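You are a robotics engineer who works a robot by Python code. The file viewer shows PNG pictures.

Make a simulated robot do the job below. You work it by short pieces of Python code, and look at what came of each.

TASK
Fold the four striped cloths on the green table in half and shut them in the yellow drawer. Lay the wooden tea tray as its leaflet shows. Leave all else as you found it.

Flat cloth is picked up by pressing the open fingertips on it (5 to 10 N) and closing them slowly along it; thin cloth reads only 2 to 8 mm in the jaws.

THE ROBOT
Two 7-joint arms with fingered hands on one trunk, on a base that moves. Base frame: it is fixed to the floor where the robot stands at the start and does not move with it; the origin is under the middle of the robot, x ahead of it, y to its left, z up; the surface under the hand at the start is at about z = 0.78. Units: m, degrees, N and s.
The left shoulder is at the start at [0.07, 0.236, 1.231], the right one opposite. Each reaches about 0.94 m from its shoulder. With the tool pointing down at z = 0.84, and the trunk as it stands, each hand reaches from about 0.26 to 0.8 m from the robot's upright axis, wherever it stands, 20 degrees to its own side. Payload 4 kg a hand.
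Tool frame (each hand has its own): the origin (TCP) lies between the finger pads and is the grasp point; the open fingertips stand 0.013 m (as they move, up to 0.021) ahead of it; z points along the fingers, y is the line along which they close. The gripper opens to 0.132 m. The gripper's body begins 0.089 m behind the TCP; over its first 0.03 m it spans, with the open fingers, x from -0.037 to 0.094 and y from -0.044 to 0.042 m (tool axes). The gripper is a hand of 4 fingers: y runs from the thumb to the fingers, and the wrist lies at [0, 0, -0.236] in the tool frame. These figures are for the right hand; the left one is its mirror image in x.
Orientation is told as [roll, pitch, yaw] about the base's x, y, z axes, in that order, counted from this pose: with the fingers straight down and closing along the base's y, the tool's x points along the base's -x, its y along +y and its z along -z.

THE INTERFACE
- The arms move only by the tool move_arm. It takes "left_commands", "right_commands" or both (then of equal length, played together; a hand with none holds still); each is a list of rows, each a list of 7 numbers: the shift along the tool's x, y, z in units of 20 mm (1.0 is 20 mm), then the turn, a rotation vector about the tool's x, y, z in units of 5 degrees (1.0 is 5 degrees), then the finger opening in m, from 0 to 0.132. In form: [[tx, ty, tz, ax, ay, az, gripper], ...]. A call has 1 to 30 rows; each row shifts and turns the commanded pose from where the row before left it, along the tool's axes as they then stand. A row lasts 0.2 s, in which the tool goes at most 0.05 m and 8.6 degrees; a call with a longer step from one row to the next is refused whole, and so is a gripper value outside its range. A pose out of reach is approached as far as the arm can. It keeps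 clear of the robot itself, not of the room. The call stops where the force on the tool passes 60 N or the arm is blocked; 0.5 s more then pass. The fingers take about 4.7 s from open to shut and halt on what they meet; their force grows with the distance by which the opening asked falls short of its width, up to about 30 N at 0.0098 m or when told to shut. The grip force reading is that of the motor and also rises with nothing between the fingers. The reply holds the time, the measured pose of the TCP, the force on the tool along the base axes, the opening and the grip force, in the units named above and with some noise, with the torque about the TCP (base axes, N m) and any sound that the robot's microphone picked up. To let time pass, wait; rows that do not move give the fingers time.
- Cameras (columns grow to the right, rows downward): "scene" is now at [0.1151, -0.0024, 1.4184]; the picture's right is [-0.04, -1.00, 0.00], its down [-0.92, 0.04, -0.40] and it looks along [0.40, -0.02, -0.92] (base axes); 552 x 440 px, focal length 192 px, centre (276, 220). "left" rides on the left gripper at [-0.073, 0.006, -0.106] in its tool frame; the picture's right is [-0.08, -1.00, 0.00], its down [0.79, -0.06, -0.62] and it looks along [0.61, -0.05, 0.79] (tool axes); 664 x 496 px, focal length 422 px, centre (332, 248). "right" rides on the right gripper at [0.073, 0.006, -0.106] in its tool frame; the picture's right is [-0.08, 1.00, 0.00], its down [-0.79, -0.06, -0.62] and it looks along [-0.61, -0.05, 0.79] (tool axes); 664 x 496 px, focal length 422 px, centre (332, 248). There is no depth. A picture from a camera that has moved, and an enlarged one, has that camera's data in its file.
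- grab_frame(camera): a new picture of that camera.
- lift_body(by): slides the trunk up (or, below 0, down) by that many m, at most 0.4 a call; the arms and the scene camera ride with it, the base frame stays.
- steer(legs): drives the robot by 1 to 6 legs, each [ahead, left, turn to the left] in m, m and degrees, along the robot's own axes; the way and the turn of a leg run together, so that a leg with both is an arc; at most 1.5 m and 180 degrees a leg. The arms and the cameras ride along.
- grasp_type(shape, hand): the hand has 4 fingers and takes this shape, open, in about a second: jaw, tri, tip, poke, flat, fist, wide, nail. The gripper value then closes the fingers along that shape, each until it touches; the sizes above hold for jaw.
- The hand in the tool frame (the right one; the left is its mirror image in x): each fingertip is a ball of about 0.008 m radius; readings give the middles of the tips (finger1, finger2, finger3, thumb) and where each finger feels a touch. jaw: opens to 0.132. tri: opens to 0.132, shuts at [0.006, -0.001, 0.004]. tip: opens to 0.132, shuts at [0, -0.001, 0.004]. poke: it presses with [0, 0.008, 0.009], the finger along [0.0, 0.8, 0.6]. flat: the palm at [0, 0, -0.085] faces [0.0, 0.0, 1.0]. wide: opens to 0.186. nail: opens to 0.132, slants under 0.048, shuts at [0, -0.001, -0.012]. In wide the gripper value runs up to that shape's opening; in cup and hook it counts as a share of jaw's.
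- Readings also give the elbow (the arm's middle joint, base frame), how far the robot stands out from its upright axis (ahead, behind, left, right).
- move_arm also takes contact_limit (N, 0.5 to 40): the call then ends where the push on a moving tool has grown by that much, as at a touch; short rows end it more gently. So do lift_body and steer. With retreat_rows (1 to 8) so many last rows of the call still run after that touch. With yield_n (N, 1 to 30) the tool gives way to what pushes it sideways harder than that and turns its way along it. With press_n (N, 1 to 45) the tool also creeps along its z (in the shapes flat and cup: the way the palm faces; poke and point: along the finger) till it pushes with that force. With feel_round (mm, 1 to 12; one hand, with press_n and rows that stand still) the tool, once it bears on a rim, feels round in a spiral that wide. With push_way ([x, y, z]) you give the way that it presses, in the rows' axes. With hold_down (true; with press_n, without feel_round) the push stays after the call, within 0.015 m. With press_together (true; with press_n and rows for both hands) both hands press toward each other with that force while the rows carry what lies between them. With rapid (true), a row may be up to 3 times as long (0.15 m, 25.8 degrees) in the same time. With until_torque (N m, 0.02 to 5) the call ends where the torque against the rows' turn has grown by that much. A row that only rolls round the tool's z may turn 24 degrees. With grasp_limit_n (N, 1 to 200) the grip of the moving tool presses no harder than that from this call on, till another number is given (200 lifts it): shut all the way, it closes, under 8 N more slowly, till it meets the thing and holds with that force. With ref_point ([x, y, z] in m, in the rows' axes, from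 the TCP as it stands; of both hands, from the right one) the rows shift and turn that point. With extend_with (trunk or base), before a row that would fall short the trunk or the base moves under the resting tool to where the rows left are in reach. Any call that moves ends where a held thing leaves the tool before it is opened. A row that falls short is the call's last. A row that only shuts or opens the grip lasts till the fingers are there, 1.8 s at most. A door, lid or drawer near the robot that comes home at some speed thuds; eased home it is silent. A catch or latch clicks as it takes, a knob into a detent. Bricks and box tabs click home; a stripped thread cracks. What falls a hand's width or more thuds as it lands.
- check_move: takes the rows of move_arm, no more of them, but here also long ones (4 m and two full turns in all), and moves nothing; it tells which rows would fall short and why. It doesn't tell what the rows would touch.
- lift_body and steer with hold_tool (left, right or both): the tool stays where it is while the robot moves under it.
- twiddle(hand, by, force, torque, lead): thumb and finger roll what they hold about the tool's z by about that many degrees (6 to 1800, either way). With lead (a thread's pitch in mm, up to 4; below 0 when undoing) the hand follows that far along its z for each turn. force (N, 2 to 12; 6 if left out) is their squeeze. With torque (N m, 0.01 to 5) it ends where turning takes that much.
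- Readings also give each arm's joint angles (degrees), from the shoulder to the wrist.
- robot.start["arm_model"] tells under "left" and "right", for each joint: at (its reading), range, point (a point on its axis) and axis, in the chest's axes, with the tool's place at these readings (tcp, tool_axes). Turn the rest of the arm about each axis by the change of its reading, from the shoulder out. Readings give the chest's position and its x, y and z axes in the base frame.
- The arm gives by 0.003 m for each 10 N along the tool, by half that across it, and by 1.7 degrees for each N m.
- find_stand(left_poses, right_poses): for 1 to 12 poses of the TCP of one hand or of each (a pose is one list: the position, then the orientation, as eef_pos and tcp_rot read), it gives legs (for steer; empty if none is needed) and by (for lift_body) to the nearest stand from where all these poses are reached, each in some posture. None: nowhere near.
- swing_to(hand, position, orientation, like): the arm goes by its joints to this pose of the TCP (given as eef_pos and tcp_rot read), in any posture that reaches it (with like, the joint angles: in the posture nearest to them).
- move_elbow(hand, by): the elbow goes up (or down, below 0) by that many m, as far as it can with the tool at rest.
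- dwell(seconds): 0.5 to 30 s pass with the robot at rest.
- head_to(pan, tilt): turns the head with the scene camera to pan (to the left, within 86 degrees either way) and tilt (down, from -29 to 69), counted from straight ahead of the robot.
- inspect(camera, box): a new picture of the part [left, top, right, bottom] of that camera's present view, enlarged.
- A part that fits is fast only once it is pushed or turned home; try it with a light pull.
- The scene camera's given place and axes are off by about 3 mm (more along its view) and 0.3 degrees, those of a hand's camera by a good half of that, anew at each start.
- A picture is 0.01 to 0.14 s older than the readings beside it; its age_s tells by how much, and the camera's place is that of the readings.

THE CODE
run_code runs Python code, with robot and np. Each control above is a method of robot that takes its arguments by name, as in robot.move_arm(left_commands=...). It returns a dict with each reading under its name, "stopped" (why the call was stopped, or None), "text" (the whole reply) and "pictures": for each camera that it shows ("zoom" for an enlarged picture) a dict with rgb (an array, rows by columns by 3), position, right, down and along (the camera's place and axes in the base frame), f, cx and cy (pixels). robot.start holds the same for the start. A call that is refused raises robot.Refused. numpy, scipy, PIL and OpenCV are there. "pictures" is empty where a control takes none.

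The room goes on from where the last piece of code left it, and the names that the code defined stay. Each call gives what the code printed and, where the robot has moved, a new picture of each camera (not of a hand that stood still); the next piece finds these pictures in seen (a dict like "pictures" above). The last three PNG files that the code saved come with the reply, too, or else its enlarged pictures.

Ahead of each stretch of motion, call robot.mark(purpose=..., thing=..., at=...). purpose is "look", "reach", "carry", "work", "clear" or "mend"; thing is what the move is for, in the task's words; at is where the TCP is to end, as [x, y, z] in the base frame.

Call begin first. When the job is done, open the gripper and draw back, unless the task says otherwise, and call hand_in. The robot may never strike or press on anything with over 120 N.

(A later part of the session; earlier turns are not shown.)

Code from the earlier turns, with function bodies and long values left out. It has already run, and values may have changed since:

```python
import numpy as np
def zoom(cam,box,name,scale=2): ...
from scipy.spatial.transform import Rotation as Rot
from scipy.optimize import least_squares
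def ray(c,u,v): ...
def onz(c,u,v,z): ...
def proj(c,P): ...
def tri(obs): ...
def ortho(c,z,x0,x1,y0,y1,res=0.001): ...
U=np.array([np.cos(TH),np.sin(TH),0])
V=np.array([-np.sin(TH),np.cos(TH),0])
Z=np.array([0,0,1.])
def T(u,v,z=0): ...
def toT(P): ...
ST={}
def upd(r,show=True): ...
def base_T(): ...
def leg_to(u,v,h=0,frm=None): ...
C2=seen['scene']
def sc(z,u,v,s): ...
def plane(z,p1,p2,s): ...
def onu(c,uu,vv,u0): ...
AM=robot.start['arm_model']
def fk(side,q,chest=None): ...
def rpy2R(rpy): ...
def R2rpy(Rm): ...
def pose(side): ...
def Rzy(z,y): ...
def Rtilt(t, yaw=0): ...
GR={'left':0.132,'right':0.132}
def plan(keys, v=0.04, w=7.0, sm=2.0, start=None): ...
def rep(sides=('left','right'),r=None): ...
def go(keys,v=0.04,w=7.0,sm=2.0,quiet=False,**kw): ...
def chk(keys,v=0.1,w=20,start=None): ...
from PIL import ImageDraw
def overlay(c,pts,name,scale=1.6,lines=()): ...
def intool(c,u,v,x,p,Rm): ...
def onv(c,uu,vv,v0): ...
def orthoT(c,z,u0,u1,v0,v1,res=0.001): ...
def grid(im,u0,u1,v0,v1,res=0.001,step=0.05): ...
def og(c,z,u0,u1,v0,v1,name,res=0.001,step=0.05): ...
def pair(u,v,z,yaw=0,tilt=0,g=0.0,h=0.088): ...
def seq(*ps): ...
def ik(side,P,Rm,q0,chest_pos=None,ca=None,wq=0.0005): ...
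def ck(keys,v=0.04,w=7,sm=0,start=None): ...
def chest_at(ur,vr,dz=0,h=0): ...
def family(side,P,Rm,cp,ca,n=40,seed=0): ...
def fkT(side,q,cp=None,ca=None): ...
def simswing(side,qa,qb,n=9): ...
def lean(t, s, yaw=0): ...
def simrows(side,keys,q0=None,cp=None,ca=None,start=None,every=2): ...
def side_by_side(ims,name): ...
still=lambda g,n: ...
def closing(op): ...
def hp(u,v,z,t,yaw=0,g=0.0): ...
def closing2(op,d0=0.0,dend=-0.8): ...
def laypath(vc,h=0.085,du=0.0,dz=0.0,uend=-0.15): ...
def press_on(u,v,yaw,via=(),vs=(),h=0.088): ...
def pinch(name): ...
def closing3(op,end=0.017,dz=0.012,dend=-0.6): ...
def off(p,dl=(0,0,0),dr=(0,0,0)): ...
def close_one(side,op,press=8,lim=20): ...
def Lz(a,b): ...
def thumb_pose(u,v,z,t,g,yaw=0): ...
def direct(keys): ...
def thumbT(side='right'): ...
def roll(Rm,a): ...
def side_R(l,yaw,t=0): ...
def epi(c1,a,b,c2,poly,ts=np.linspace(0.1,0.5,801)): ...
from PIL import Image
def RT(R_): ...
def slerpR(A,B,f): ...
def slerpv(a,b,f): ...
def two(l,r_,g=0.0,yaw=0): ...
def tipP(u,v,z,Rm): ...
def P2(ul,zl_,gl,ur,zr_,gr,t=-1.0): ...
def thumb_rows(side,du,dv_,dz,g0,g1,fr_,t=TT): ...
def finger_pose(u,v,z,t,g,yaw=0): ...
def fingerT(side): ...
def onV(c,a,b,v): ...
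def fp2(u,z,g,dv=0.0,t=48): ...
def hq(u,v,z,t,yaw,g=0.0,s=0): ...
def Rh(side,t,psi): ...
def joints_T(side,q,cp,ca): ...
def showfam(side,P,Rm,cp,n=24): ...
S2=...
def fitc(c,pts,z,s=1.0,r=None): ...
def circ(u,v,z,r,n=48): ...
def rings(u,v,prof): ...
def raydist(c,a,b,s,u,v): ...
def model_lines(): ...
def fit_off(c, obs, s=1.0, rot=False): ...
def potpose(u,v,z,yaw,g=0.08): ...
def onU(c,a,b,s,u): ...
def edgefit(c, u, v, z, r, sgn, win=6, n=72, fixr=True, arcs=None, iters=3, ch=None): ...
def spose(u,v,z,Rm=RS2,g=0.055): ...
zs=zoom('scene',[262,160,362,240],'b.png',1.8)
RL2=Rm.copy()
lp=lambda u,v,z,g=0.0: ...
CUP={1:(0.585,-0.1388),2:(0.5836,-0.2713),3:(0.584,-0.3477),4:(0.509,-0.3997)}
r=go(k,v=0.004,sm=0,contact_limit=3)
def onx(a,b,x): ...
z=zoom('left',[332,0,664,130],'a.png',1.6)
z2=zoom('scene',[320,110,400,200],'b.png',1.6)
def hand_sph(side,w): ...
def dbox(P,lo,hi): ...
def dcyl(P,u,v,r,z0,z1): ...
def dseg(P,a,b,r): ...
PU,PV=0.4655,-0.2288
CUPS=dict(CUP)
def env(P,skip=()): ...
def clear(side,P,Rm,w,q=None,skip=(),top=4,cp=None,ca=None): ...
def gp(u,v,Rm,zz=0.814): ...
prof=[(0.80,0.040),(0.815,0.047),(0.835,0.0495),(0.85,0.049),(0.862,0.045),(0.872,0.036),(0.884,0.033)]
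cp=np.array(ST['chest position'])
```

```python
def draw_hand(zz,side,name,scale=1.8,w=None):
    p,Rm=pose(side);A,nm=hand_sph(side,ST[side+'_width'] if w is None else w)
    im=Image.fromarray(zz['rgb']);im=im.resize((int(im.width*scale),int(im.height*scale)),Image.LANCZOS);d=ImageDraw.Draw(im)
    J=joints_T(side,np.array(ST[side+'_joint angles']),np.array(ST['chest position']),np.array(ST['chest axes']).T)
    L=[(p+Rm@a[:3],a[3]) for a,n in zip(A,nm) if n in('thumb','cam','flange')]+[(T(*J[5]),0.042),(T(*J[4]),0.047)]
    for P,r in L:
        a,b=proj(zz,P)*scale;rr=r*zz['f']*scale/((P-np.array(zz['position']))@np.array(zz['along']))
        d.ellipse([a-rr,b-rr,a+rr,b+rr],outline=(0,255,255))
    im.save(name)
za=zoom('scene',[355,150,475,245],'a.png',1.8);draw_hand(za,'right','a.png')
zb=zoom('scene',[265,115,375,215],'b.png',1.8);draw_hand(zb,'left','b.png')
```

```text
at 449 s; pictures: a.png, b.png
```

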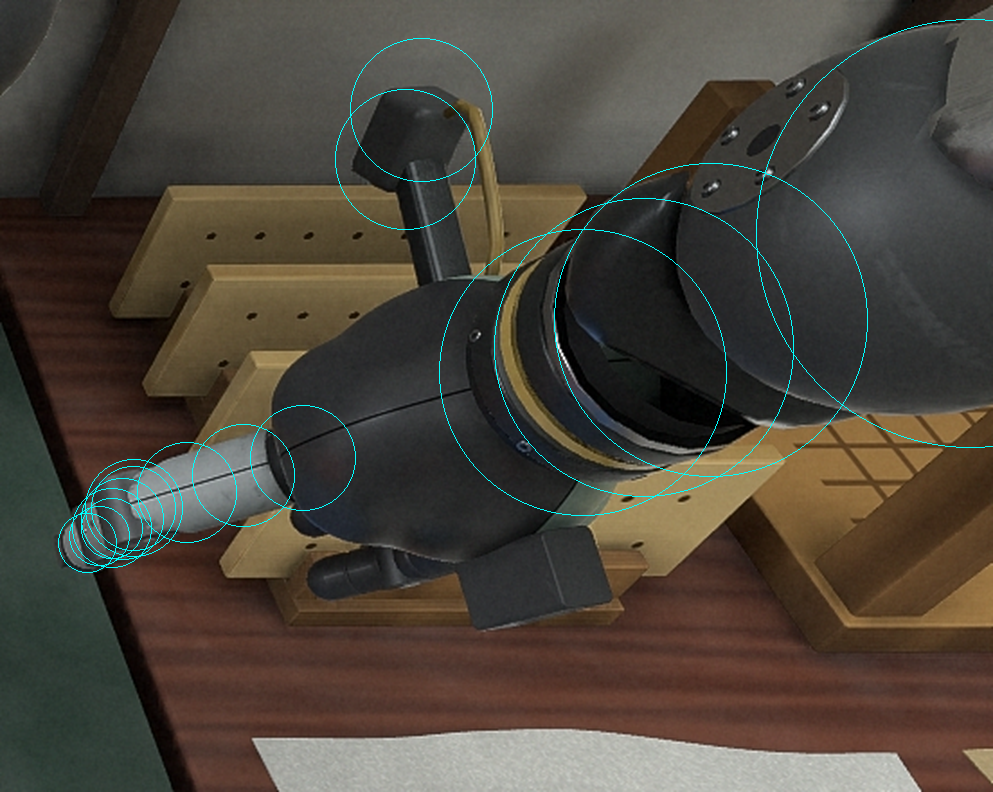

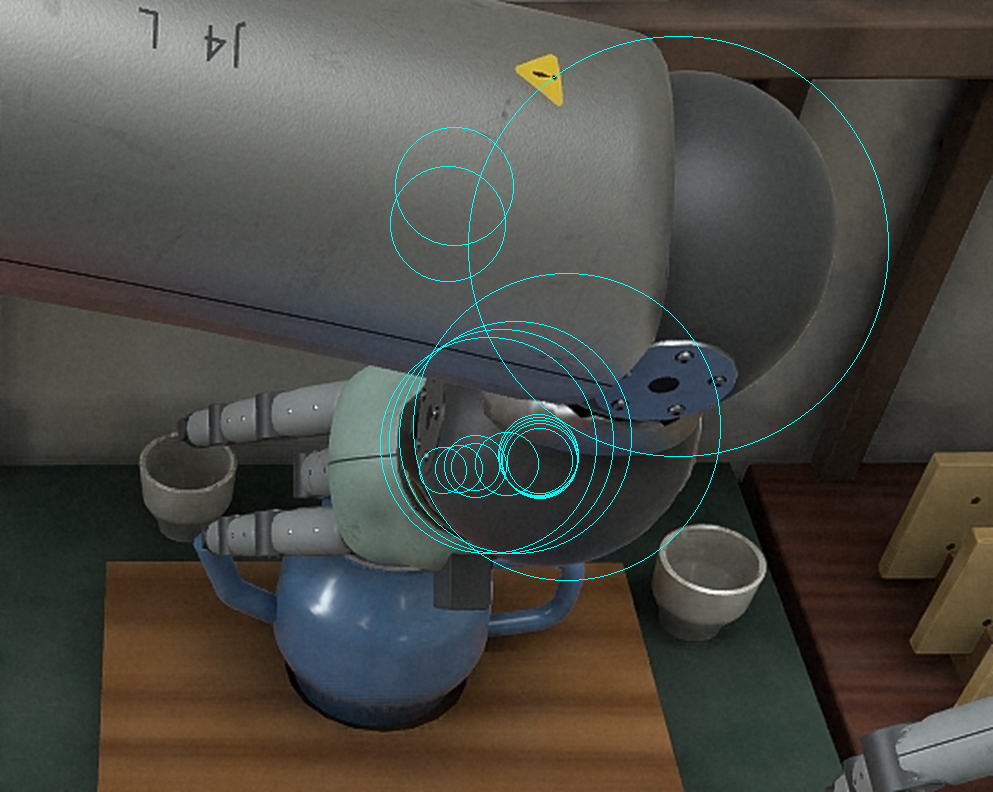

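```python
def res(x):
    x0,y0,y1,z0,z1=x;o=[]
    p,Rm=pose('right')
    for t,px in (((x0,y0,z1),(484,630)),((x0,y0,z0),(568,611)),((x0,y1,z0),(612,601))): o+=list(proj(za,p+Rm@np.array(t))*1.8-px)
    p,Rm=pose('left')
    for t,px in (((-x0,y1,z1),(434,607)),((-x0,y1,z0),(452,609)),((-x0,y0,z0),(490,609))): o+=list(proj(zb,p+Rm@np.array(t))*1.8-px)
    return np.array(o)
s=least_squares(res,[-0.055,-0.01,0.01,-0.14,-0.11],x_scale=0.01);print(s.x.round(4),s.fun.round())
```

```text
[-0.0559 -0.0052  0.0079 -0.1301 -0.1026] [-1. -3. -1. -4.  0. -1.  1.  4. -1.  4. -2.  3.]
at 449 s; pictures: none, as the robot has not moved
```

```python
def hand_sph(side,w):
    S=[]
    def seg(a,b,r,n,nm):
        for t in np.linspace(0,1,n): S.append((*(np.array(a)*(1-t)+np.array(b)*t),r,nm))
    W=[0.014,0.045,0.0595,0.081,0.132]
    yd=np.interp(w,W,[0.030,0.044,0.049,0.057,0.072]);ym=np.interp(w,W,[0.043,0.052,0.055,0.058,0.066])
    td=np.interp(w,W,[0.025,0.038,0.044,0.051,0.07]);tm=np.interp(w,W,[0.046,0.054,0.057,0.060,0.068])
    for x in(-0.023,0,0.023):
        seg((x,w/2+0.008,0.005),(x,yd,-0.017),0.0085,3,'tip');seg((x,yd,-0.017),(x,ym,-0.047),0.0105,4,'fing');seg((x,ym,-0.047),(x,0.033,-0.09),0.0115,4,'fing')
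    seg((0,-w/2-0.009,0.004),(0,-td,-0.018),0.009,3,'thumb');seg((0,-td,-0.018),(0,-tm,-0.049),0.0115,4,'thumb');seg((0,-tm,-0.049),(0,-0.033,-0.09),0.0125,5,'thumb')
    for x in(-0.019,0.019):
        for y in(-0.026,0,0.024): seg((x,y,-0.107),(x*0.9,y*0.8,-0.130),0.018,3,'palm')
    seg((0,0,-0.15),(0,0,-0.185),0.033,3,'flange')
    seg((0.078,0.006,-0.112),(0.084,0.006,-0.118),0.016,2,'cam')
    seg((-0.051,0.0015,-0.107),(-0.051,0.0015,-0.126),0.008,3,'box')
    A=np.array([s[:4] for s in S],float)
    if side=='left': A[:,0]*=-1
    return A,[s[4] for s in S]
PPROF=np.array([(0.797,0.040),(0.812,0.048),(0.825,0.0505),(0.845,0.050),(0.855,0.048),(0.863,0.045),(0.873,0.036),(0.878,0.033),(0.891,0.033),(0.896,0.009),(0.912,0.008),(0.913,0.0)])
_pp=np.concatenate([np.linspace(PPROF[i],PPROF[i+1],8) for i in range(len(PPROF)-1)])
def dpot(P):
    rr=np.hypot(P[:,0]-PU,P[:,1]-PV);d=np.hypot(P[:,2][:,None]-_pp[:,0],rr[:,None]-_pp[:,1]).min(1)
    ins=(rr<np.interp(P[:,2],PPROF[:,0],PPROF[:,1],right=0));return np.where(ins,-d,d)
def env(P,skip=()):
    D={'shelf':dbox(P,(0.428,-0.448,1.099),(0.7,0.02,1.4)),'shelf2':dbox(P,(0.42,-1.0,1.099),(0.7,-0.47,1.4)),
       'brk':np.minimum(dbox(P,(0.47,-0.42,1.078),(0.7,-0.395,1.1)),dbox(P,(0.47,-0.03,1.078),(0.7,0.0,1.1))),
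       'post':np.minimum(dbox(P,(0.618,-0.418,0.7),(0.64,-0.395,1.1)),dbox(P,(0.618,-0.035,0.7),(0.64,-0.005,1.1))),
       'wall':0.636-P[:,0],'table':P[:,2]-0.78,'tray':dbox(P,(0.322,-0.365,0.7),(0.533,-0.097,0.797)),
       'pot':dpot(P),
       'spout':np.minimum(dseg(P,(PU,-0.146,0.868),(PU,-0.158,0.84),0.007),dseg(P,(PU,-0.158,0.84),(PU,-0.185,0.825),0.007)),
       'handle':np.minimum(dseg(P,(PU,-0.275,0.864),(PU,-0.312,0.864),0.0055),dseg(P,(PU,-0.315,0.861),(PU,-0.315,0.825),0.0055)),
       'mould':dbox(P,(0.40,-0.8,0.7),(0.62,-0.505,0.85))}
    for i,(u,v) in CUPS.items():
        if i not in skip: D['c%d'%i]=dcyl(P,u,v,0.026,0.78,0.8213+(0.011 if u<0.4 else 0))
    return D
def clear(side,P,Rm,w,q=None,skip=(),top=4,cp=None,ca=None,held=None):
    A,nm=hand_sph(side,w);X=np.array([toT(P+Rm@a[:3]) for a in A]);r=A[:,3]
    if q is not None:
        J=joints_T(side,q,np.array(ST['chest position']) if cp is None else cp,np.array(ST['chest axes']).T if ca is None else ca)
        ex=[(J[5],0.038,'j6'),(J[4],0.043,'j5')]+[(J[3]*t+J[4]*(1-t),0.046,'forearm') for t in(0.1,0.3,0.6)]
        X=np.vstack([X,[e[0] for e in ex]]);r=np.concatenate([r,[e[1] for e in ex]]);nm=nm+[e[2] for e in ex]
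    out=[]
    for k,d in env(X,skip).items():
        j=(d-r).argmin();out.append((round(float((d-r)[j])*1000),k,nm[j]))
    if held is not None:
        C=toT(P+Rm@held)  # cup axis point at z=0.814 when standing
        X=np.array([C+[0.022*np.cos(a),0.022*np.sin(a),h] for a in np.arange(0,6.28,0.4) for h in(0.004,-0.012)]+[C+[0.0125*np.cos(a),0.0125*np.sin(a),-0.030] for a in np.arange(0,6.28,0.6)])
        for k,d in env(X,skip).items():
            if k!='table': out.append((round(float(d.min()-0.004)*1000),k,'CUP'))
    return sorted(out)[:top]
def Rr(side,t,ps,ro):  # ro>0 lifts the thumb
    return Rh(side,t,ps)@Rot.from_rotvec([0,0,np.radians(ro if side=='right' else -ro)]).as_matrix()
print(Rr('right',45,0,10)[:,1]@Z,Rr('left',45,0,10)[:,1]@Z)
best=[]
for t in (38,41,44,47):
  for ps in (22,27,32,37,42):
    for ro in (0,6,12):
        Rm=Rr('right',t,ps,ro);P=gp(*CUP[2],Rm,0.815)
        q,e1,e2=ik('right',P,Rm,np.array(ST['right_joint angles']))
        cl=clear('right',P,Rm,0.064,q,(2,3,4),top=5);best.append((cl[0][0],t,ps,ro,q.round().tolist(),cl))
for b in sorted(best,reverse=True)[:14]: print(b)
```

```text
-0.12278780396897283 -0.1227878039689728
(6, 41, 32, 12, [98.0, 33.0, -120.0, 76.0, -26.0, 2.0, -151.0], [(6, 'table', 'tip'), (7, 'shelf', 'j5'), (8, 'handle', 'box'), (8, 'pot', 'thumb'), (11, 'wall', 'tip')])
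(5, 41, 37, 12, [98.0, 33.0, -121.0, 74.0, -25.0, 7.0, -155.0], [(5, 'shelf', 'j5'), (6, 'pot', 'thumb'), (6, 'table', 'tip'), (9, 'wall', 'tip'), (16, 'handle', 'box')])
(4, 44, 37, 12, [97.0, 35.0, -120.0, 76.0, -22.0, 5.0, -156.0], [(4, 'pot', 'thumb'), (5, 'table', 'tip'), (9, 'wall', 'tip'), (14, 'handle', 'box'), (18, 'shelf', 'j5')])
(4, 44, 32, 12, [97.0, 35.0, -120.0, 78.0, -23.0, -0.0, -151.0], [(4, 'handle', 'box'), (5, 'table', 'tip'), (6, 'pot', 'thumb'), (12, 'wall', 'tip'), (20, 'shelf', 'j5')])
(4, 41, 42, 12, [97.0, 33.0, -121.0, 71.0, -24.0, 12.0, -160.0], [(4, 'shelf', 'forearm'), (5, 'pot', 'thumb'), (6, 'table', 'tip'), (6, 'wall', 'tip'), (16, 'brk', 'j5')])
(4, 41, 27, 6, [99.0, 32.0, -122.0, 78.0, -27.0, -3.0, -151.0], [(4, 'handle', 'box'), (5, 'pot', 'thumb'), (8, 'shelf', 'j5'), (8, 'table', 'tip'), (12, 'wall', 'tip')])
(3, 47, 32, 12, [96.0, 36.0, -120.0, 80.0, -19.0, -2.0, -153.0], [(3, 'handle', 'box'), (3, 'pot', 'thumb'), (4, 'table', 'tip'), (12, 'wall', 'tip'), (26, 'tray', 'fing')])
(3, 44, 42, 12, [96.0, 35.0, -120.0, 73.0, -21.0, 11.0, -161.0], [(3, 'pot', 'thumb'), (5, 'table', 'tip'), (7, 'wall', 'tip'), (16, 'shelf', 'forearm'), (17, 'handle', 'palm')])
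(3, 41, 32, 6, [99.0, 32.0, -122.0, 76.0, -26.0, 2.0, -156.0], [(3, 'pot', 'thumb'), (7, 'shelf', 'j5'), (8, 'table', 'tip'), (9, 'wall', 'tip'), (12, 'handle', 'box')])
(2, 47, 42, 12, [95.0, 36.0, -120.0, 74.0, -17.0, 9.0, -162.0], [(2, 'pot', 'thumb'), (4, 'table', 'tip'), (7, 'wall', 'tip'), (12, 'handle', 'palm'), (28, 'tray', 'thumb')])
(2, 47, 37, 12, [96.0, 36.0, -120.0, 77.0, -18.0, 3.0, -157.0], [(2, 'pot', 'thumb'), (4, 'table', 'tip'), (9, 'wall', 'tip'), (10, 'handle', 'palm'), (30, 'tray', 'thumb')])
(1, 44, 32, 6, [98.0, 34.0, -122.0, 78.0, -22.0, -0.0, -157.0], [(1, 'pot', 'thumb'), (7, 'table', 'tip'), (9, 'handle', 'box'), (10, 'wall', 'tip'), (20, 'shelf', 'j5')])
(1, 41, 42, 6, [98.0, 32.0, -122.0, 71.0, -23.0, 12.0, -165.0], [(1, 'pot', 'thumb'), (4, 'shelf', 'forearm'), (5, 'wall', 'tip'), (8, 'table', 'tip'), (16, 'brk', 'j5')])
(1, 41, 37, 6, [98.0, 32.0, -122.0, 74.0, -24.0, 7.0, -161.0], [(1, 'pot', 'thumb'), (6, 'shelf', 'j5'), (7, 'wall', 'tip'), (8, 'table', 'tip'), (18, 'handle', 'palm')])
at 449 s; pictures: none, as the robot has not moved
```

```python
s0=robot.start['pictures']['scene']
Image.fromarray(s0['rgb']).resize((1104,880),Image.LANCZOS).save('a.png')
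print(toT(np.array(s0['position'])))
cams={k:v for k,v in globals().items() if isinstance(v,dict) and 'rgb' in v and 'position' in v}
for k,v in cams.items(): print(k,v['rgb'].shape,round(v['f']),toT(np.array(v['position'])))
zz=zoom('scene',[60,10,260,190],'b.png',1.8)
```

```text
[-0.1106  0.0514  1.4184]
S1 (440, 552, 3) 192 [-0.084   0.0292  1.475 ]
z (496, 664, 3) 844 [ 0.4283 -0.2225  1.0412]
L0 (496, 664, 3) 422 [0.5206 0.1336 1.125 ]
R0 (496, 664, 3) 422 [ 0.2042 -0.2804  1.1158]
C0 (440, 552, 3) 192 [-0.1106  0.0514  1.4184]
C2 (440, 552, 3) 192 [-0.5305  0.0028  1.4352]
R2 (496, 664, 3) 422 [-0.1507 -0.2296  1.116 ]
L2 (496, 664, 3) 422 [ 0.3546 -0.1515  1.0117]
zs (440, 552, 3) 1053 [-0.0641 -0.119   1.3355]
zr (496, 664, 3) 1162 [-0.1735 -0.2548  1.0464]
zl (496, 664, 3) 1162 [-0.176   0.0706  1.0448]
zh (440, 552, 3) 1296 [-0.0642 -0.1184  1.3368]
R3 (496, 664, 3) 422 [-0.1641 -0.074   0.7757]
zt (440, 552, 3) 1053 [-0.0614 -0.1179  1.3353]
Ld (496, 664, 3) 422 [0.0369 0.2581 1.1238]
zc (440, 552, 3) 587 [-0.5511 -0.1202  1.3349]
Lr (496, 664, 3) 422 [0.1569 0.1573 1.0419]
Cr (440, 552, 3) 192 [-0.3981  0.0001  1.4344]
za (440, 552, 3) 881 [-0.0642 -0.1203  1.3355]
zb (440, 552, 3) 842 [-0.0642 -0.1203  1.3355]
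Rm_ (496, 664, 3) 422 [ 0.1117 -0.1545  1.047 ]
Lm_ (496, 664, 3) 422 [0.1139 0.1539 1.0523]
Rq (496, 664, 3) 422 [ 0.0037 -0.1664  0.9201]
ZD (440, 552, 3) 661 [-0.3894  0.1903  1.3353]
zo (440, 552, 3) 813 [-0.3882  0.1998  1.3348]
Lo (496, 664, 3) 422 [0.3835 0.4591 1.0386]
Ro (496, 664, 3) 422 [0.3858 0.1418 1.0375]
Lq (496, 664, 3) 422 [-0.1901  0.0481  0.8511]
zr2 (496, 664, 3) 1744 [ 0.066  -0.4616  0.9419]
c (496, 664, 3) 422 [ 0.4283 -0.2225  1.0412]
cr (496, 664, 3) 422 [-0.3164 -0.1298  0.9479]
cs (440, 552, 3) 192 [-0.3902 -0.2554  1.3354]
zl2 (496, 664, 3) 1744 [ 0.0286 -0.1371  0.9396]
zb_keep (440, 552, 3) 648 [-0.3907 -0.2516  1.3349]
za_keep (440, 552, 3) 705 [-0.3907 -0.2516  1.3349]
zb2 (440, 552, 3) 648 [-0.5524 -0.1193  1.3351]
s0 (440, 552, 3) 192 [-0.1106  0.0514  1.4184]
S2 (440, 552, 3) 192 [-0.0614 -0.1179  1.3353]
zp (440, 552, 3) 1404 [-0.0614 -0.1179  1.3353]
zlf (440, 552, 3) 528 [-0.0614 -0.1179  1.3353]
L1 (496, 664, 3) 422 [0.2589 0.1033 0.9973]
zt2 (440, 552, 3) 1510 [-0.0643 -0.1185  1.3366]
zp2 (440, 552, 3) 1123 [-0.0642 -0.1186  1.3347]
L3 (496, 664, 3) 422 [0.4182 0.0875 1.0008]
L4 (496, 664, 3) 422 [0.446  0.0893 0.9576]
L5 (496, 664, 3) 422 [0.4459 0.0899 0.9566]
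L6 (496, 664, 3) 422 [ 0.3373 -0.2215  1.0676]
zq (496, 664, 3) 1550 [ 0.3373 -0.2215  1.0676]
L7 (496, 664, 3) 422 [ 0.4083 -0.2279  1.0635]
z1 (440, 552, 3) 1510 [-0.0643 -0.1205  1.3358]
c0 (496, 664, 3) 422 [ 0.4081 -0.2284  1.0124]
cS (496, 664, 3) 422 [ 0.4081 -0.2284  1.0124]
cc (496, 664, 3) 422 [ 0.4261 -0.2245  1.0591]
z2 (440, 552, 3) 936 [-0.0642 -0.1203  1.3355]
at 449 s; pictures: a.png, b.png
```

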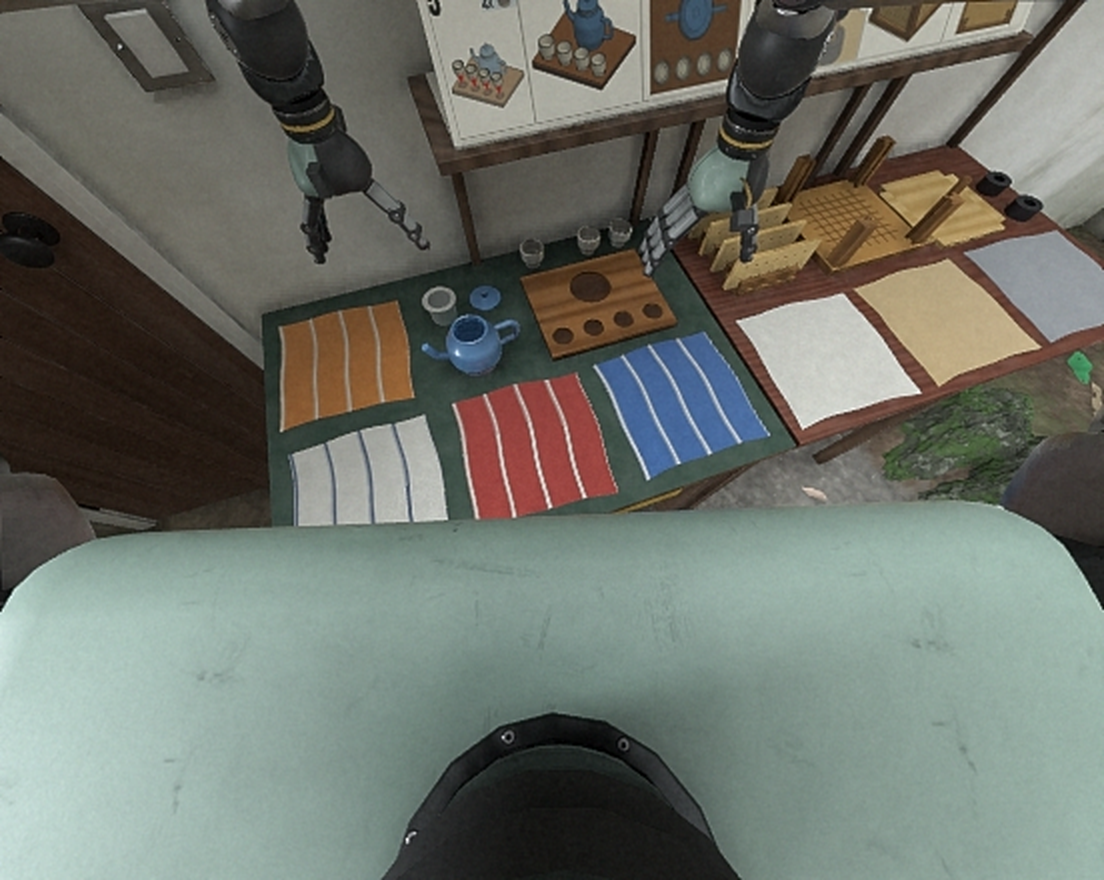

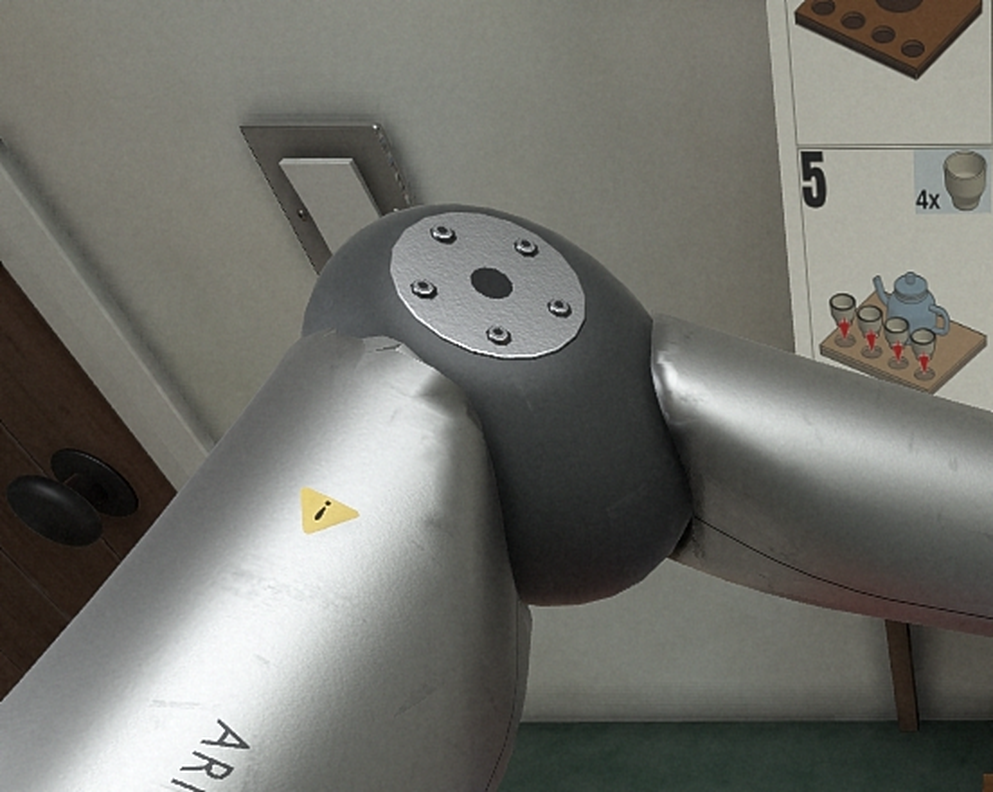

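```python
X,e=tri([(s0,120.5/2,47/2),(zz,302/1.8,213/1.8)]);print(toT(X),e)
X,e=tri([(s0,147/2,91/2),(S2,116.5,75.5)]);print(toT(X),e)
Image.fromarray(S2['rgb'][20:100,90:170]).resize((800,800),Image.LANCZOS).save('a.png')
Image.fromarray(C2['rgb']).resize((1104,880),Image.LANCZOS).save('b.png')
```

```text
[0.6351 0.3404 1.1873] [0.0012211341112906755, 0.0012211341112908936]
[0.5871 0.3303 1.1609] [0.001397465616907464, 0.0013974656169080067]
at 449 s; pictures: a.png, b.png
```

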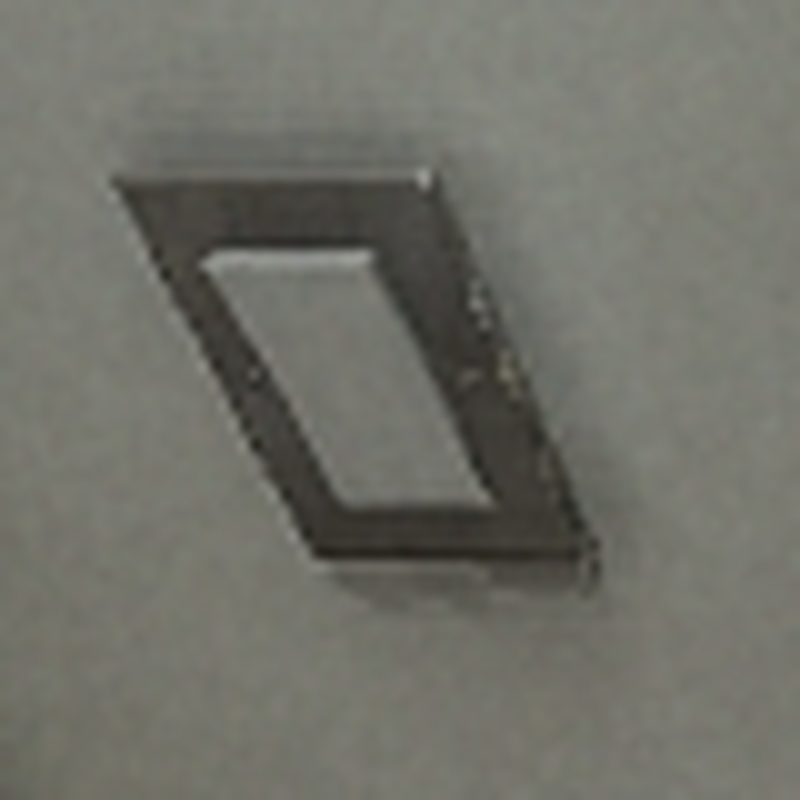

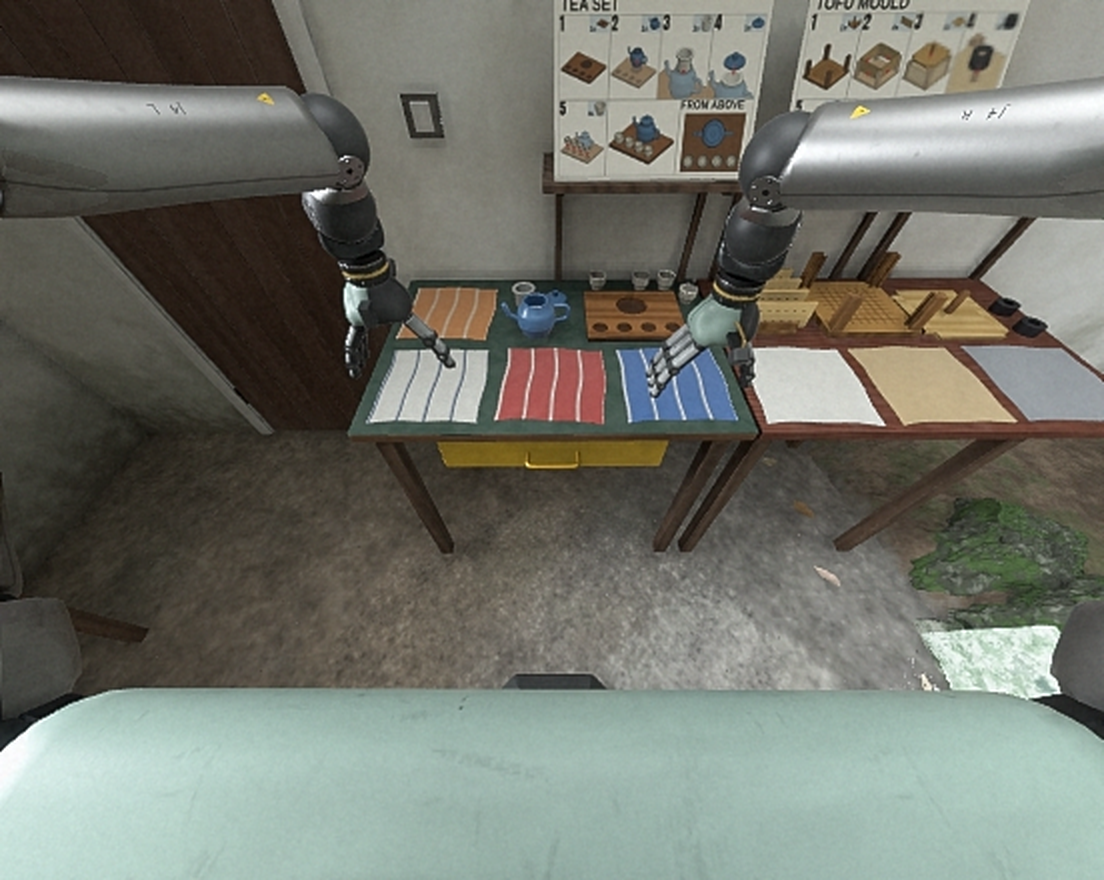

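```python
_env0=env
def env(P,skip=()):
    D=_env0(P,skip);D['wall']=0.640-P[:,0];return D
OFF={'left':np.array([-0.001,-0.001,0.006]),'right':np.array([0.,0.,0.003])}  # hand frame minus scene frame
def offv(side): o=OFF[side];return o[0]*U+o[1]*V+o[2]*Z
def pathcl(side,keys,w=None,skip=(),held=None,start=None,q0=None,v=0.012,sm=2,top=6,vplan=None):
    _,path=plan({side:keys},v if vplan is None else vplan,3 if vplan is None else 7,sm,None if start is None else {side:start})
    q=np.array(ST[side+'_joint angles']) if q0 is None else q0;best={};lo,hi=np.array(AM[side]['range']).T;mg=999
    cp=np.array(ST['chest position'])-offv(side)
    for P,Rm in path[side]:
        q,e1,e2=ik(side,P,Rm,q);mg=min(mg,np.min(np.minimum(q-lo,hi-q)))
        for d,k,nm in clear(side,P-offv(side),Rm,keys[-1][2] if w is None else w,q,skip,top=40,cp=cp,held=held):
            if (k,nm) not in best or d<best[(k,nm)][0]: best[(k,nm)]=(d,toT(P).round(3).tolist())
    for kk,vv in sorted(best.items(),key=lambda a:a[1][0])[:top]: print('   ',kk,vv)
    print('   end q',q.round(),'margin',round(mg));return q
def cpose(side,u,v,z,Rm,g): return (T(u,v,z)+offv(side)-Rm@np.array([0,-0.001,0.0045]),Rm,g)   # u,v,z: pinch point in the scene frame
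RC1=Rh('left',46,-28)
u,v=CUP[1]
kA=[(T(0.44,-0.228,0.94),RL2,0.04),(T(0.445,-0.13,0.94),Rh('left',48,-8),0.04),(T(0.47,-0.065,0.915),Rh('left',47,-20),0.04)]
q=pathcl('left',kA,w=0.04)
kB=[cpose('left',u-0.062,v+0.045,0.85,RC1,0.07)]
q=pathcl('left',kB,w=0.11,start=kA[-1][:2],q0=q)
kC=[cpose('left',u-0.02,v+0.0106,0.822,RC1,0.068),cpose('left',u,v,0.816,RC1,0.068)]
q=pathcl('left',kC,start=kB[-1][:2],q0=q)
held=RC1.T@(T(u,v,0.814)+offv('left')-kC[-1][0])
RP1=Rh('left',46,-15)
kD=[cpose('left',u-0.004,v+0.003,0.829,RC1,0.048),cpose('left',0.525,-0.06,0.85,RC1,0.048),cpose('left',0.42,-0.052,0.86,RP1,0.048),cpose('left',0.3567,-0.1303,0.848,RP1,0.048)]
q=pathcl('left',kD,w=0.052,start=kC[-1][:2],q0=q,skip=(1,),held=held)
kE=[cpose('left',0.3567,-0.1303,0.8265,RP1,0.048)]
q=pathcl('left',kE,w=0.052,start=kD[-1][:2],q0=q,skip=(1,))
```

```text
('pot', 'tip') (-7, [0.457, -0.229, 0.918])
    ('shelf', 'cam') (11, [0.444, -0.152, 0.94])
    ('pot', 'thumb') (14, [0.441, -0.199, 0.94])
    ('brk', 'cam') (25, [0.47, -0.065, 0.915])
    ('handle', 'thumb') (35, [0.457, -0.229, 0.918])
    ('spout', 'tip') (40, [0.443, -0.175, 0.94])
   end q [ 113.   30. -118.  109.  -41.  -26. -127.] margin 10
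    ('spout', 'thumb') (-6, [0.52, -0.092, 0.859])
    ('brk', 'cam') (25, [0.472, -0.066, 0.913])
    ('pot', 'thumb') (26, [0.518, -0.091, 0.861])
    ('shelf', 'cam') (34, [0.472, -0.066, 0.913])
    ('post', 'tip') (43, [0.52, -0.092, 0.859])
    ('tray', 'thumb') (44, [0.52, -0.092, 0.859])
   end q [ 105.   25. -121.   94.  -29.  -18. -142.] margin 26
    ('spout', 'thumb') (-3, [0.534, -0.104, 0.849])
    ('c1', 'thumb') (7, [0.579, -0.136, 0.826])
    ('table', 'tip') (11, [0.579, -0.136, 0.826])
    ('wall', 'tip') (12, [0.582, -0.137, 0.825])
    ('spout', 'palm') (15, [0.573, -0.133, 0.828])
    ('pot', 'thumb') (18, [0.564, -0.128, 0.831])
   end q [  97.   13. -121.   73.  -26.  -11. -145.] margin 26
    ('tray', 'CUP') (9, [0.545, -0.09, 0.85])
    ('table', 'tip') (13, [0.581, -0.137, 0.828])
    ('shelf', 'j5') (15, [0.572, -0.127, 0.84])
    ('spout', 'thumb') (15, [0.552, -0.099, 0.848])
    ('spout', 'palm') (16, [0.581, -0.137, 0.828])
    ('wall', 'tip') (17, [0.581, -0.137, 0.828])
   end q [ 108.   13. -116.  121.  -62.  -41.  -90.] margin 22
    ('tray', 'tip') (5, [0.353, -0.129, 0.836])
    ('table', 'tip') (21, [0.353, -0.129, 0.836])
    ('pot', 'thumb') (76, [0.353, -0.129, 0.854])
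    ('spout', 'tip') (80, [0.353, -0.129, 0.854])
    ('shelf', 'cam') (130, [0.353, -0.129, 0.854])
    ('handle', 'thumb') (149, [0.353, -0.129, 0.854])
   end q [ 106.   12. -118.  120.  -60.  -44.  -92.] margin 22
at 449 s; pictures: none, as the robot has not moved
```

```python
u,v=CUP[1]
A0=(T(0.44,-0.228,0.94),RL2,0.04)
kB=[(T(0.445,-0.14,0.938),Rh('left',48,-8),0.07),(T(0.485,-0.085,0.915),Rh('left',47,-20),0.07),cpose('left',u-0.042,v+0.042,0.862,RC1,0.07)]
q=pathcl('left',kB,w=0.10,start=A0[:2],top=5)
kC=[cpose('left',u-0.015,v+0.009,0.826,RC1,0.068),cpose('left',u,v,0.816,RC1,0.068)]
q=pathcl('left',kC,start=kB[-1][:2],q0=q,top=5)
RC4=Rh('right',42,15);u,v=CUP[4]
kR=[(T(0.34,-0.42,0.905),Rh('right',31,12),0.07),(T(0.40,-0.42,0.885),Rh('right',37,14),0.07),cpose('right',u-0.045,v-0.012,0.852,RC4,0.07)]
q=pathcl('right',kR,top=4)
kS=[cpose('right',u-0.015,v-0.004,0.824,RC4,0.068),cpose('right',u,v,0.816,RC4,0.068)]
q=pathcl('right',kS,start=kR[-1][:2],q0=q,top=5)
ck({'left':[A0]+kB});ck({'right':kR+kS})
```

```text
('shelf', 'cam') (13, [0.441, -0.205, 0.939])
    ('pot', 'thumb') (14, [0.443, -0.17, 0.939])
    ('spout', 'thumb') (14, [0.504, -0.089, 0.9])
    ('shelf', 'j5') (28, [0.54, -0.095, 0.871])
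    ('post', 'tip') (29, [0.54, -0.095, 0.871])
   end q [ 105.   23. -121.   89.  -29.  -15. -142.] margin 9
    ('c1', 'thumb') (7, [0.579, -0.136, 0.827])
    ('table', 'tip') (11, [0.582, -0.137, 0.825])
    ('wall', 'tip') (12, [0.582, -0.137, 0.825])
    ('spout', 'thumb') (13, [0.55, -0.108, 0.857])
    ('spout', 'palm') (15, [0.579, -0.136, 0.827])
   end q [  98.   12. -122.   73.  -25.  -11. -144.] margin 25
    ('mould', 'fing') (21, [0.461, -0.413, 0.858])
    ('mould', 'tip') (34, [0.398, -0.42, 0.885])
    ('c4', 'thumb') (40, [0.461, -0.413, 0.858])
    ('handle', 'thumb') (42, [0.461, -0.413, 0.858])
   end q [ 112.   61. -126.  109.  -34.  -16. -153.] margin 10
    ('c4', 'thumb') (7, [0.504, -0.402, 0.824])
    ('tray', 'thumb') (10, [0.506, -0.401, 0.822])
    ('table', 'tip') (12, [0.506, -0.401, 0.822])
    ('mould', 'fing') (19, [0.478, -0.409, 0.842])
    ('handle', 'thumb') (21, [0.506, -0.401, 0.822])
   end q [ 105.   53. -126.   98.  -28.  -14. -154.] margin 18
7 ['every row is in reach']
7 ['every row is in reach']
at 449 s; pictures: scene
```

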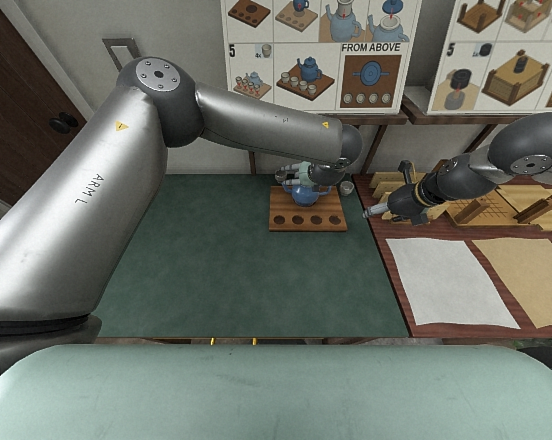

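```python
print([toT(onz(z2,a/1.6,b/1.6,0.78)) for a,b in ((510,610),(540,684))],toT(onU(z2,565/1.6,488/1.6,0.53)))
robot.mark(purpose="clear",thing="teapot lid",at=[float(x) for x in A0[0]])
r=upd(robot.move_arm(left_commands=still(0.034,1)));GR['left']=0.034
rep(['left'],r)
assert ST['left_width']>0.026
r=go({'left':[(T(0.44,-0.228,0.938),RL2,0.05)]},v=0.015,sm=1)
z=zoom('left',[180,80,500,400],'a.png',1.4)
zs=zoom('scene',[275,165,345,220],'b.png',1.5)
```

```text
Traceback (most recent call last):
  File "code220", line 1, in <module>
    print([toT(onz(z2,a/1.6,b/1.6,0.78)) for a,b in ((510,610),(540,684))],toT(onU(z2,565/1.6,488/1.6,0.53)))
                                                                               ~~~^^^^^^^^^^^^^^^^^^^^^^^^^
TypeError: onU() missing 1 required positional argument: 'u'
at 449 s; pictures: none, as the robot has not moved
```

```python
print([toT(onz(z2,a/1.6,b/1.6,0.78)) for a,b in ((510,610),(540,684))])
robot.mark(purpose="clear",thing="teapot lid",at=[float(x) for x in A0[0]])
r=upd(robot.move_arm(left_commands=still(0.034,1)));GR['left']=0.034
rep(['left'],r)
assert ST['left_width']>0.026
r=go({'left':[(T(0.44,-0.228,0.938),RL2,0.05)]},v=0.015,sm=1)
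z=zoom('left',[180,80,500,400],'a.png',1.4)
zs=zoom('scene',[275,165,345,220],'b.png',1.5)
```

```text
[array([ 0.54  , -0.5093,  0.78  ]), array([ 0.4843, -0.5084,  0.78  ])]
  | left joints allow a turn about the tool's z of: [100.0, -260.0]
left T [ 0.4593 -0.2288  0.9154] rpyT [ -0.6 -48.1   2.5] F [ 0.7  0.8 -1.3] w 0.0344 gf 0.0 q [109.8, -10.4, -111.5, 82.6, -71.8, -25.5, -83.9] elb [0.196  0.0268 1.2351]
t 450.4 base [-0.1924 -0.1164 -0.2   ] chest z 1.1312
  | left joints allow a turn about the tool's z of: [100.0, -250.0]
left T [ 0.4401 -0.2274  0.938 ] rpyT [  0.3 -48.1   1.8] F [ 0.5  0.7 -1.4] w 0.0502 gf 0.1 q [114.0, -10.4, -110.5, 86.8, -74.3, -22.7, -80.1] elb [0.1873 0.026  1.2578]
t 451.5 base [-0.1924 -0.1164 -0.2   ] chest z 1.131
at 451 s; pictures: scene, left, a.png, b.png
```

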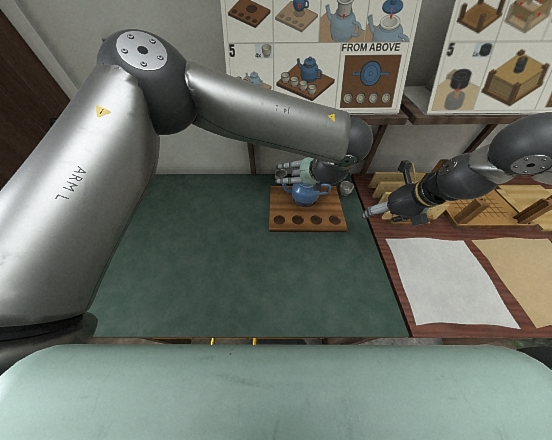

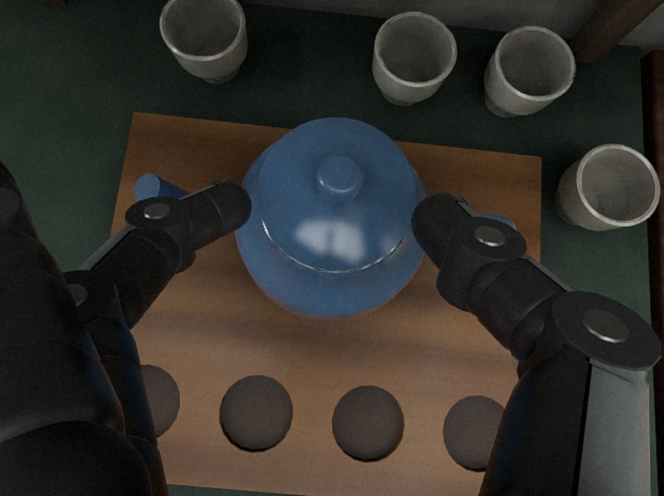

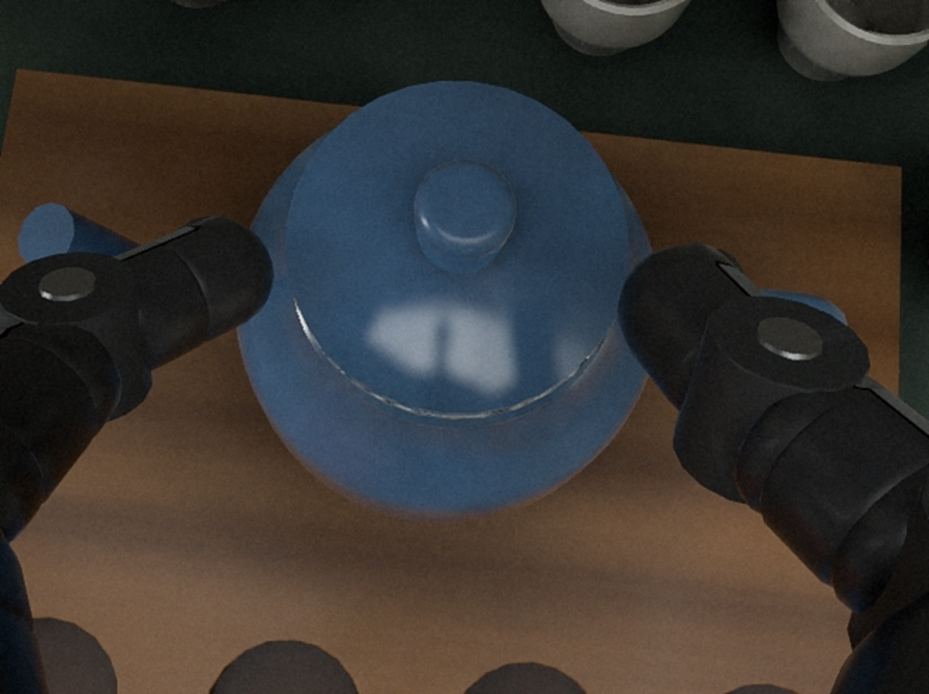

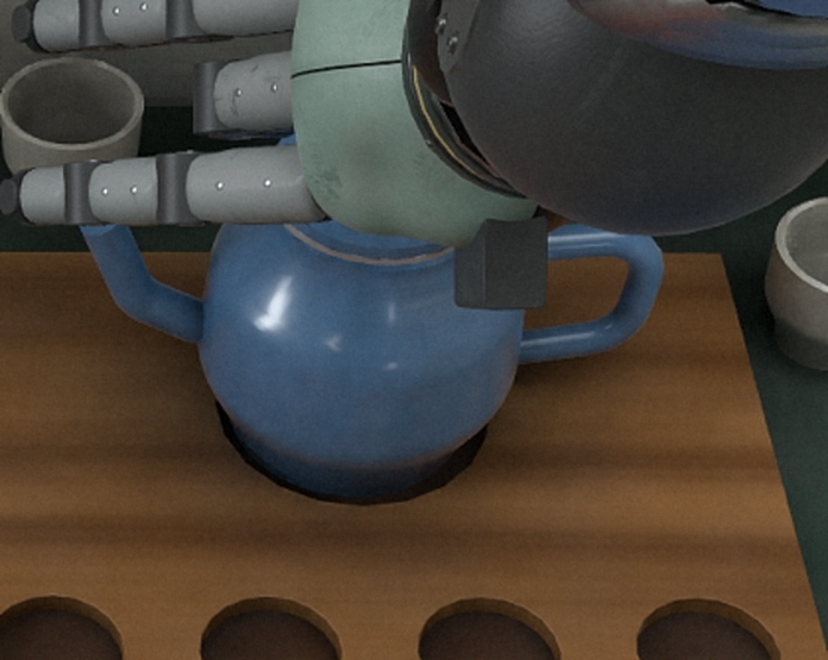

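```python
robot.mark(purpose="reach",thing="cup",at=[float(x) for x in kB[-1][0]])
r=upd(robot.grasp_type(shape='jaw',hand='left'));rep(['left'],r);GR['left']=ST['left_width']
r=go({'left':kB,'right':kR},v=[0.025,0.022,0.018],sm=2)
cL=seenL=robot.grab_frame(camera='left')['pictures']['left'];cR=robot.grab_frame(camera='right')['pictures']['right']
zs=zoom('scene',[262,160,362,240],'b.png',1.8)
```

```text
left T [ 0.44   -0.2276  0.9379] rpyT [  0.3 -48.    1.7] F [ 0.8  0.9 -1.5] w 0.1318 gf 0.0 q [114.0, -10.5, -110.5, 86.8, -74.3, -22.7, -80.2] elb [0.1873 0.026  1.2578]
t 452.4 base [-0.1924 -0.1164 -0.2   ] chest z 1.1311
  | left joints allow a turn about the tool's z of: [40.0, -360.0]
  | right joints allow a turn about the tool's z of: [330.0, -20.0]
left T [ 0.5393 -0.0958  0.871 ] rpyT [ -0.7 -45.9 -27.2] F [ 1.4  0.8 -1.4] w 0.0701 gf 0.1 q [106.8, 22.7, -122.6, 90.8, -28.4, -14.9, -140.4] elb [0.197  0.2276 1.2109]
right T [ 0.4615 -0.4136  0.8593] rpyT [  -0.2   42.1 -165.2] F [-0.7  0.9 -0.4] w 0.0698 gf 0.1 q [111.8, 62.3, -125.0, 110.2, -34.9, -16.8, -153.7] elb [ 0.0552 -0.649   1.183 ]
t 455.6 base [-0.1924 -0.1164 -0.2   ] chest z 1.1312
at 456 s; pictures: scene, right, left, b.png
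```

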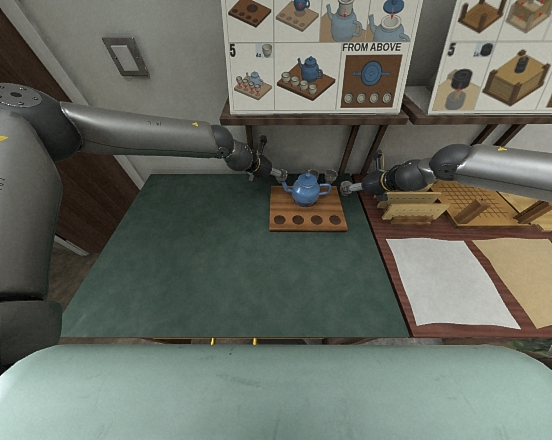

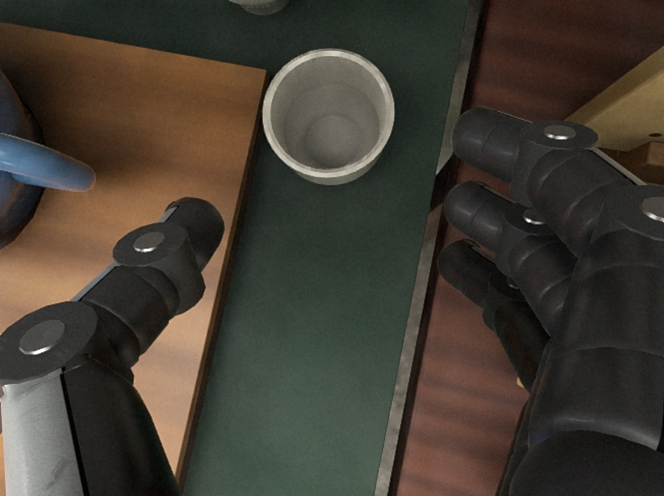

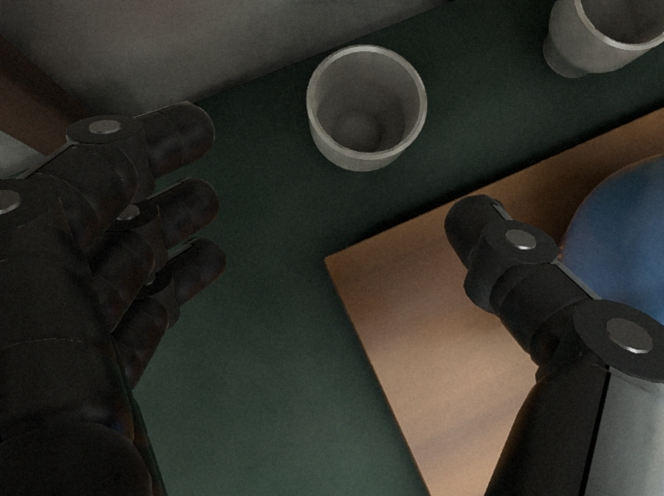

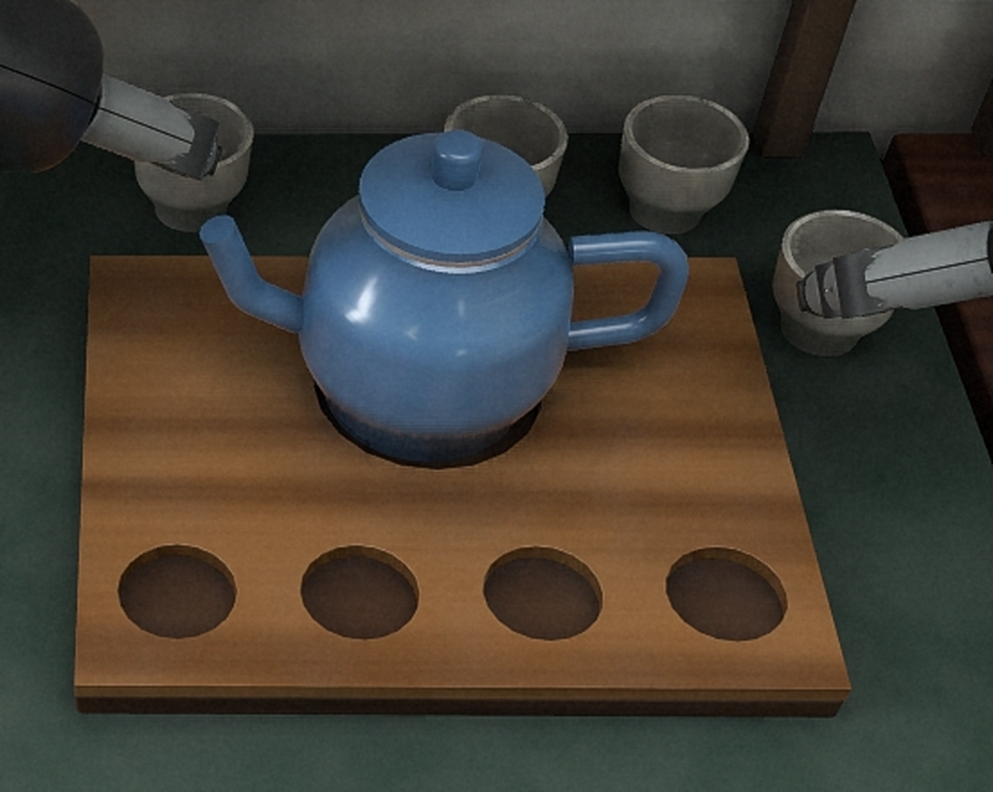

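```python
def cupfit(c,i,z0=0.826,sgn=-1):
    x=edgefit(c,*CUP[i],z0,0.026,sgn,win=14,iters=2)[0]
    return edgefit(c,*x,0.026,sgn,win=4,iters=3)
xL=cupfit(cL,1);xR=cupfit(cR,4);print(xL,xR)
overlay(cL,[],'a.png',1.6,lines=rings(xL[0][0],xL[0][1],[(xL[0][2],0.026)]))
overlay(cR,[],'b.png',1.6,lines=rings(xR[0][0],xR[0][1],[(xR[0][2],0.026)]))
print('tray corner L',toT(onz(cL,324,257,xL[0][2]-0.0243)),'R',toT(onz(cR,266,69,xR[0][2]-0.0243)))
print('scene tray corners',toT(onz(zs,90/1.8,256/1.8,0.797)),toT(onz(zs,737/1.8,257/1.8,0.797)))
```

```text
(array([ 0.5869, -0.1371,  0.829 ]), 72, np.float64(0.09)) (array([ 0.5079, -0.4007,  0.8258]), 72, np.float64(0.07))
tray corner L [ 0.5357 -0.0946  0.8047] R [ 0.5319 -0.3651  0.8015]
scene tray corners [ 0.5338 -0.096   0.797 ] [ 0.5336 -0.3659  0.797 ]
at 456 s; pictures: a.png, b.png
```

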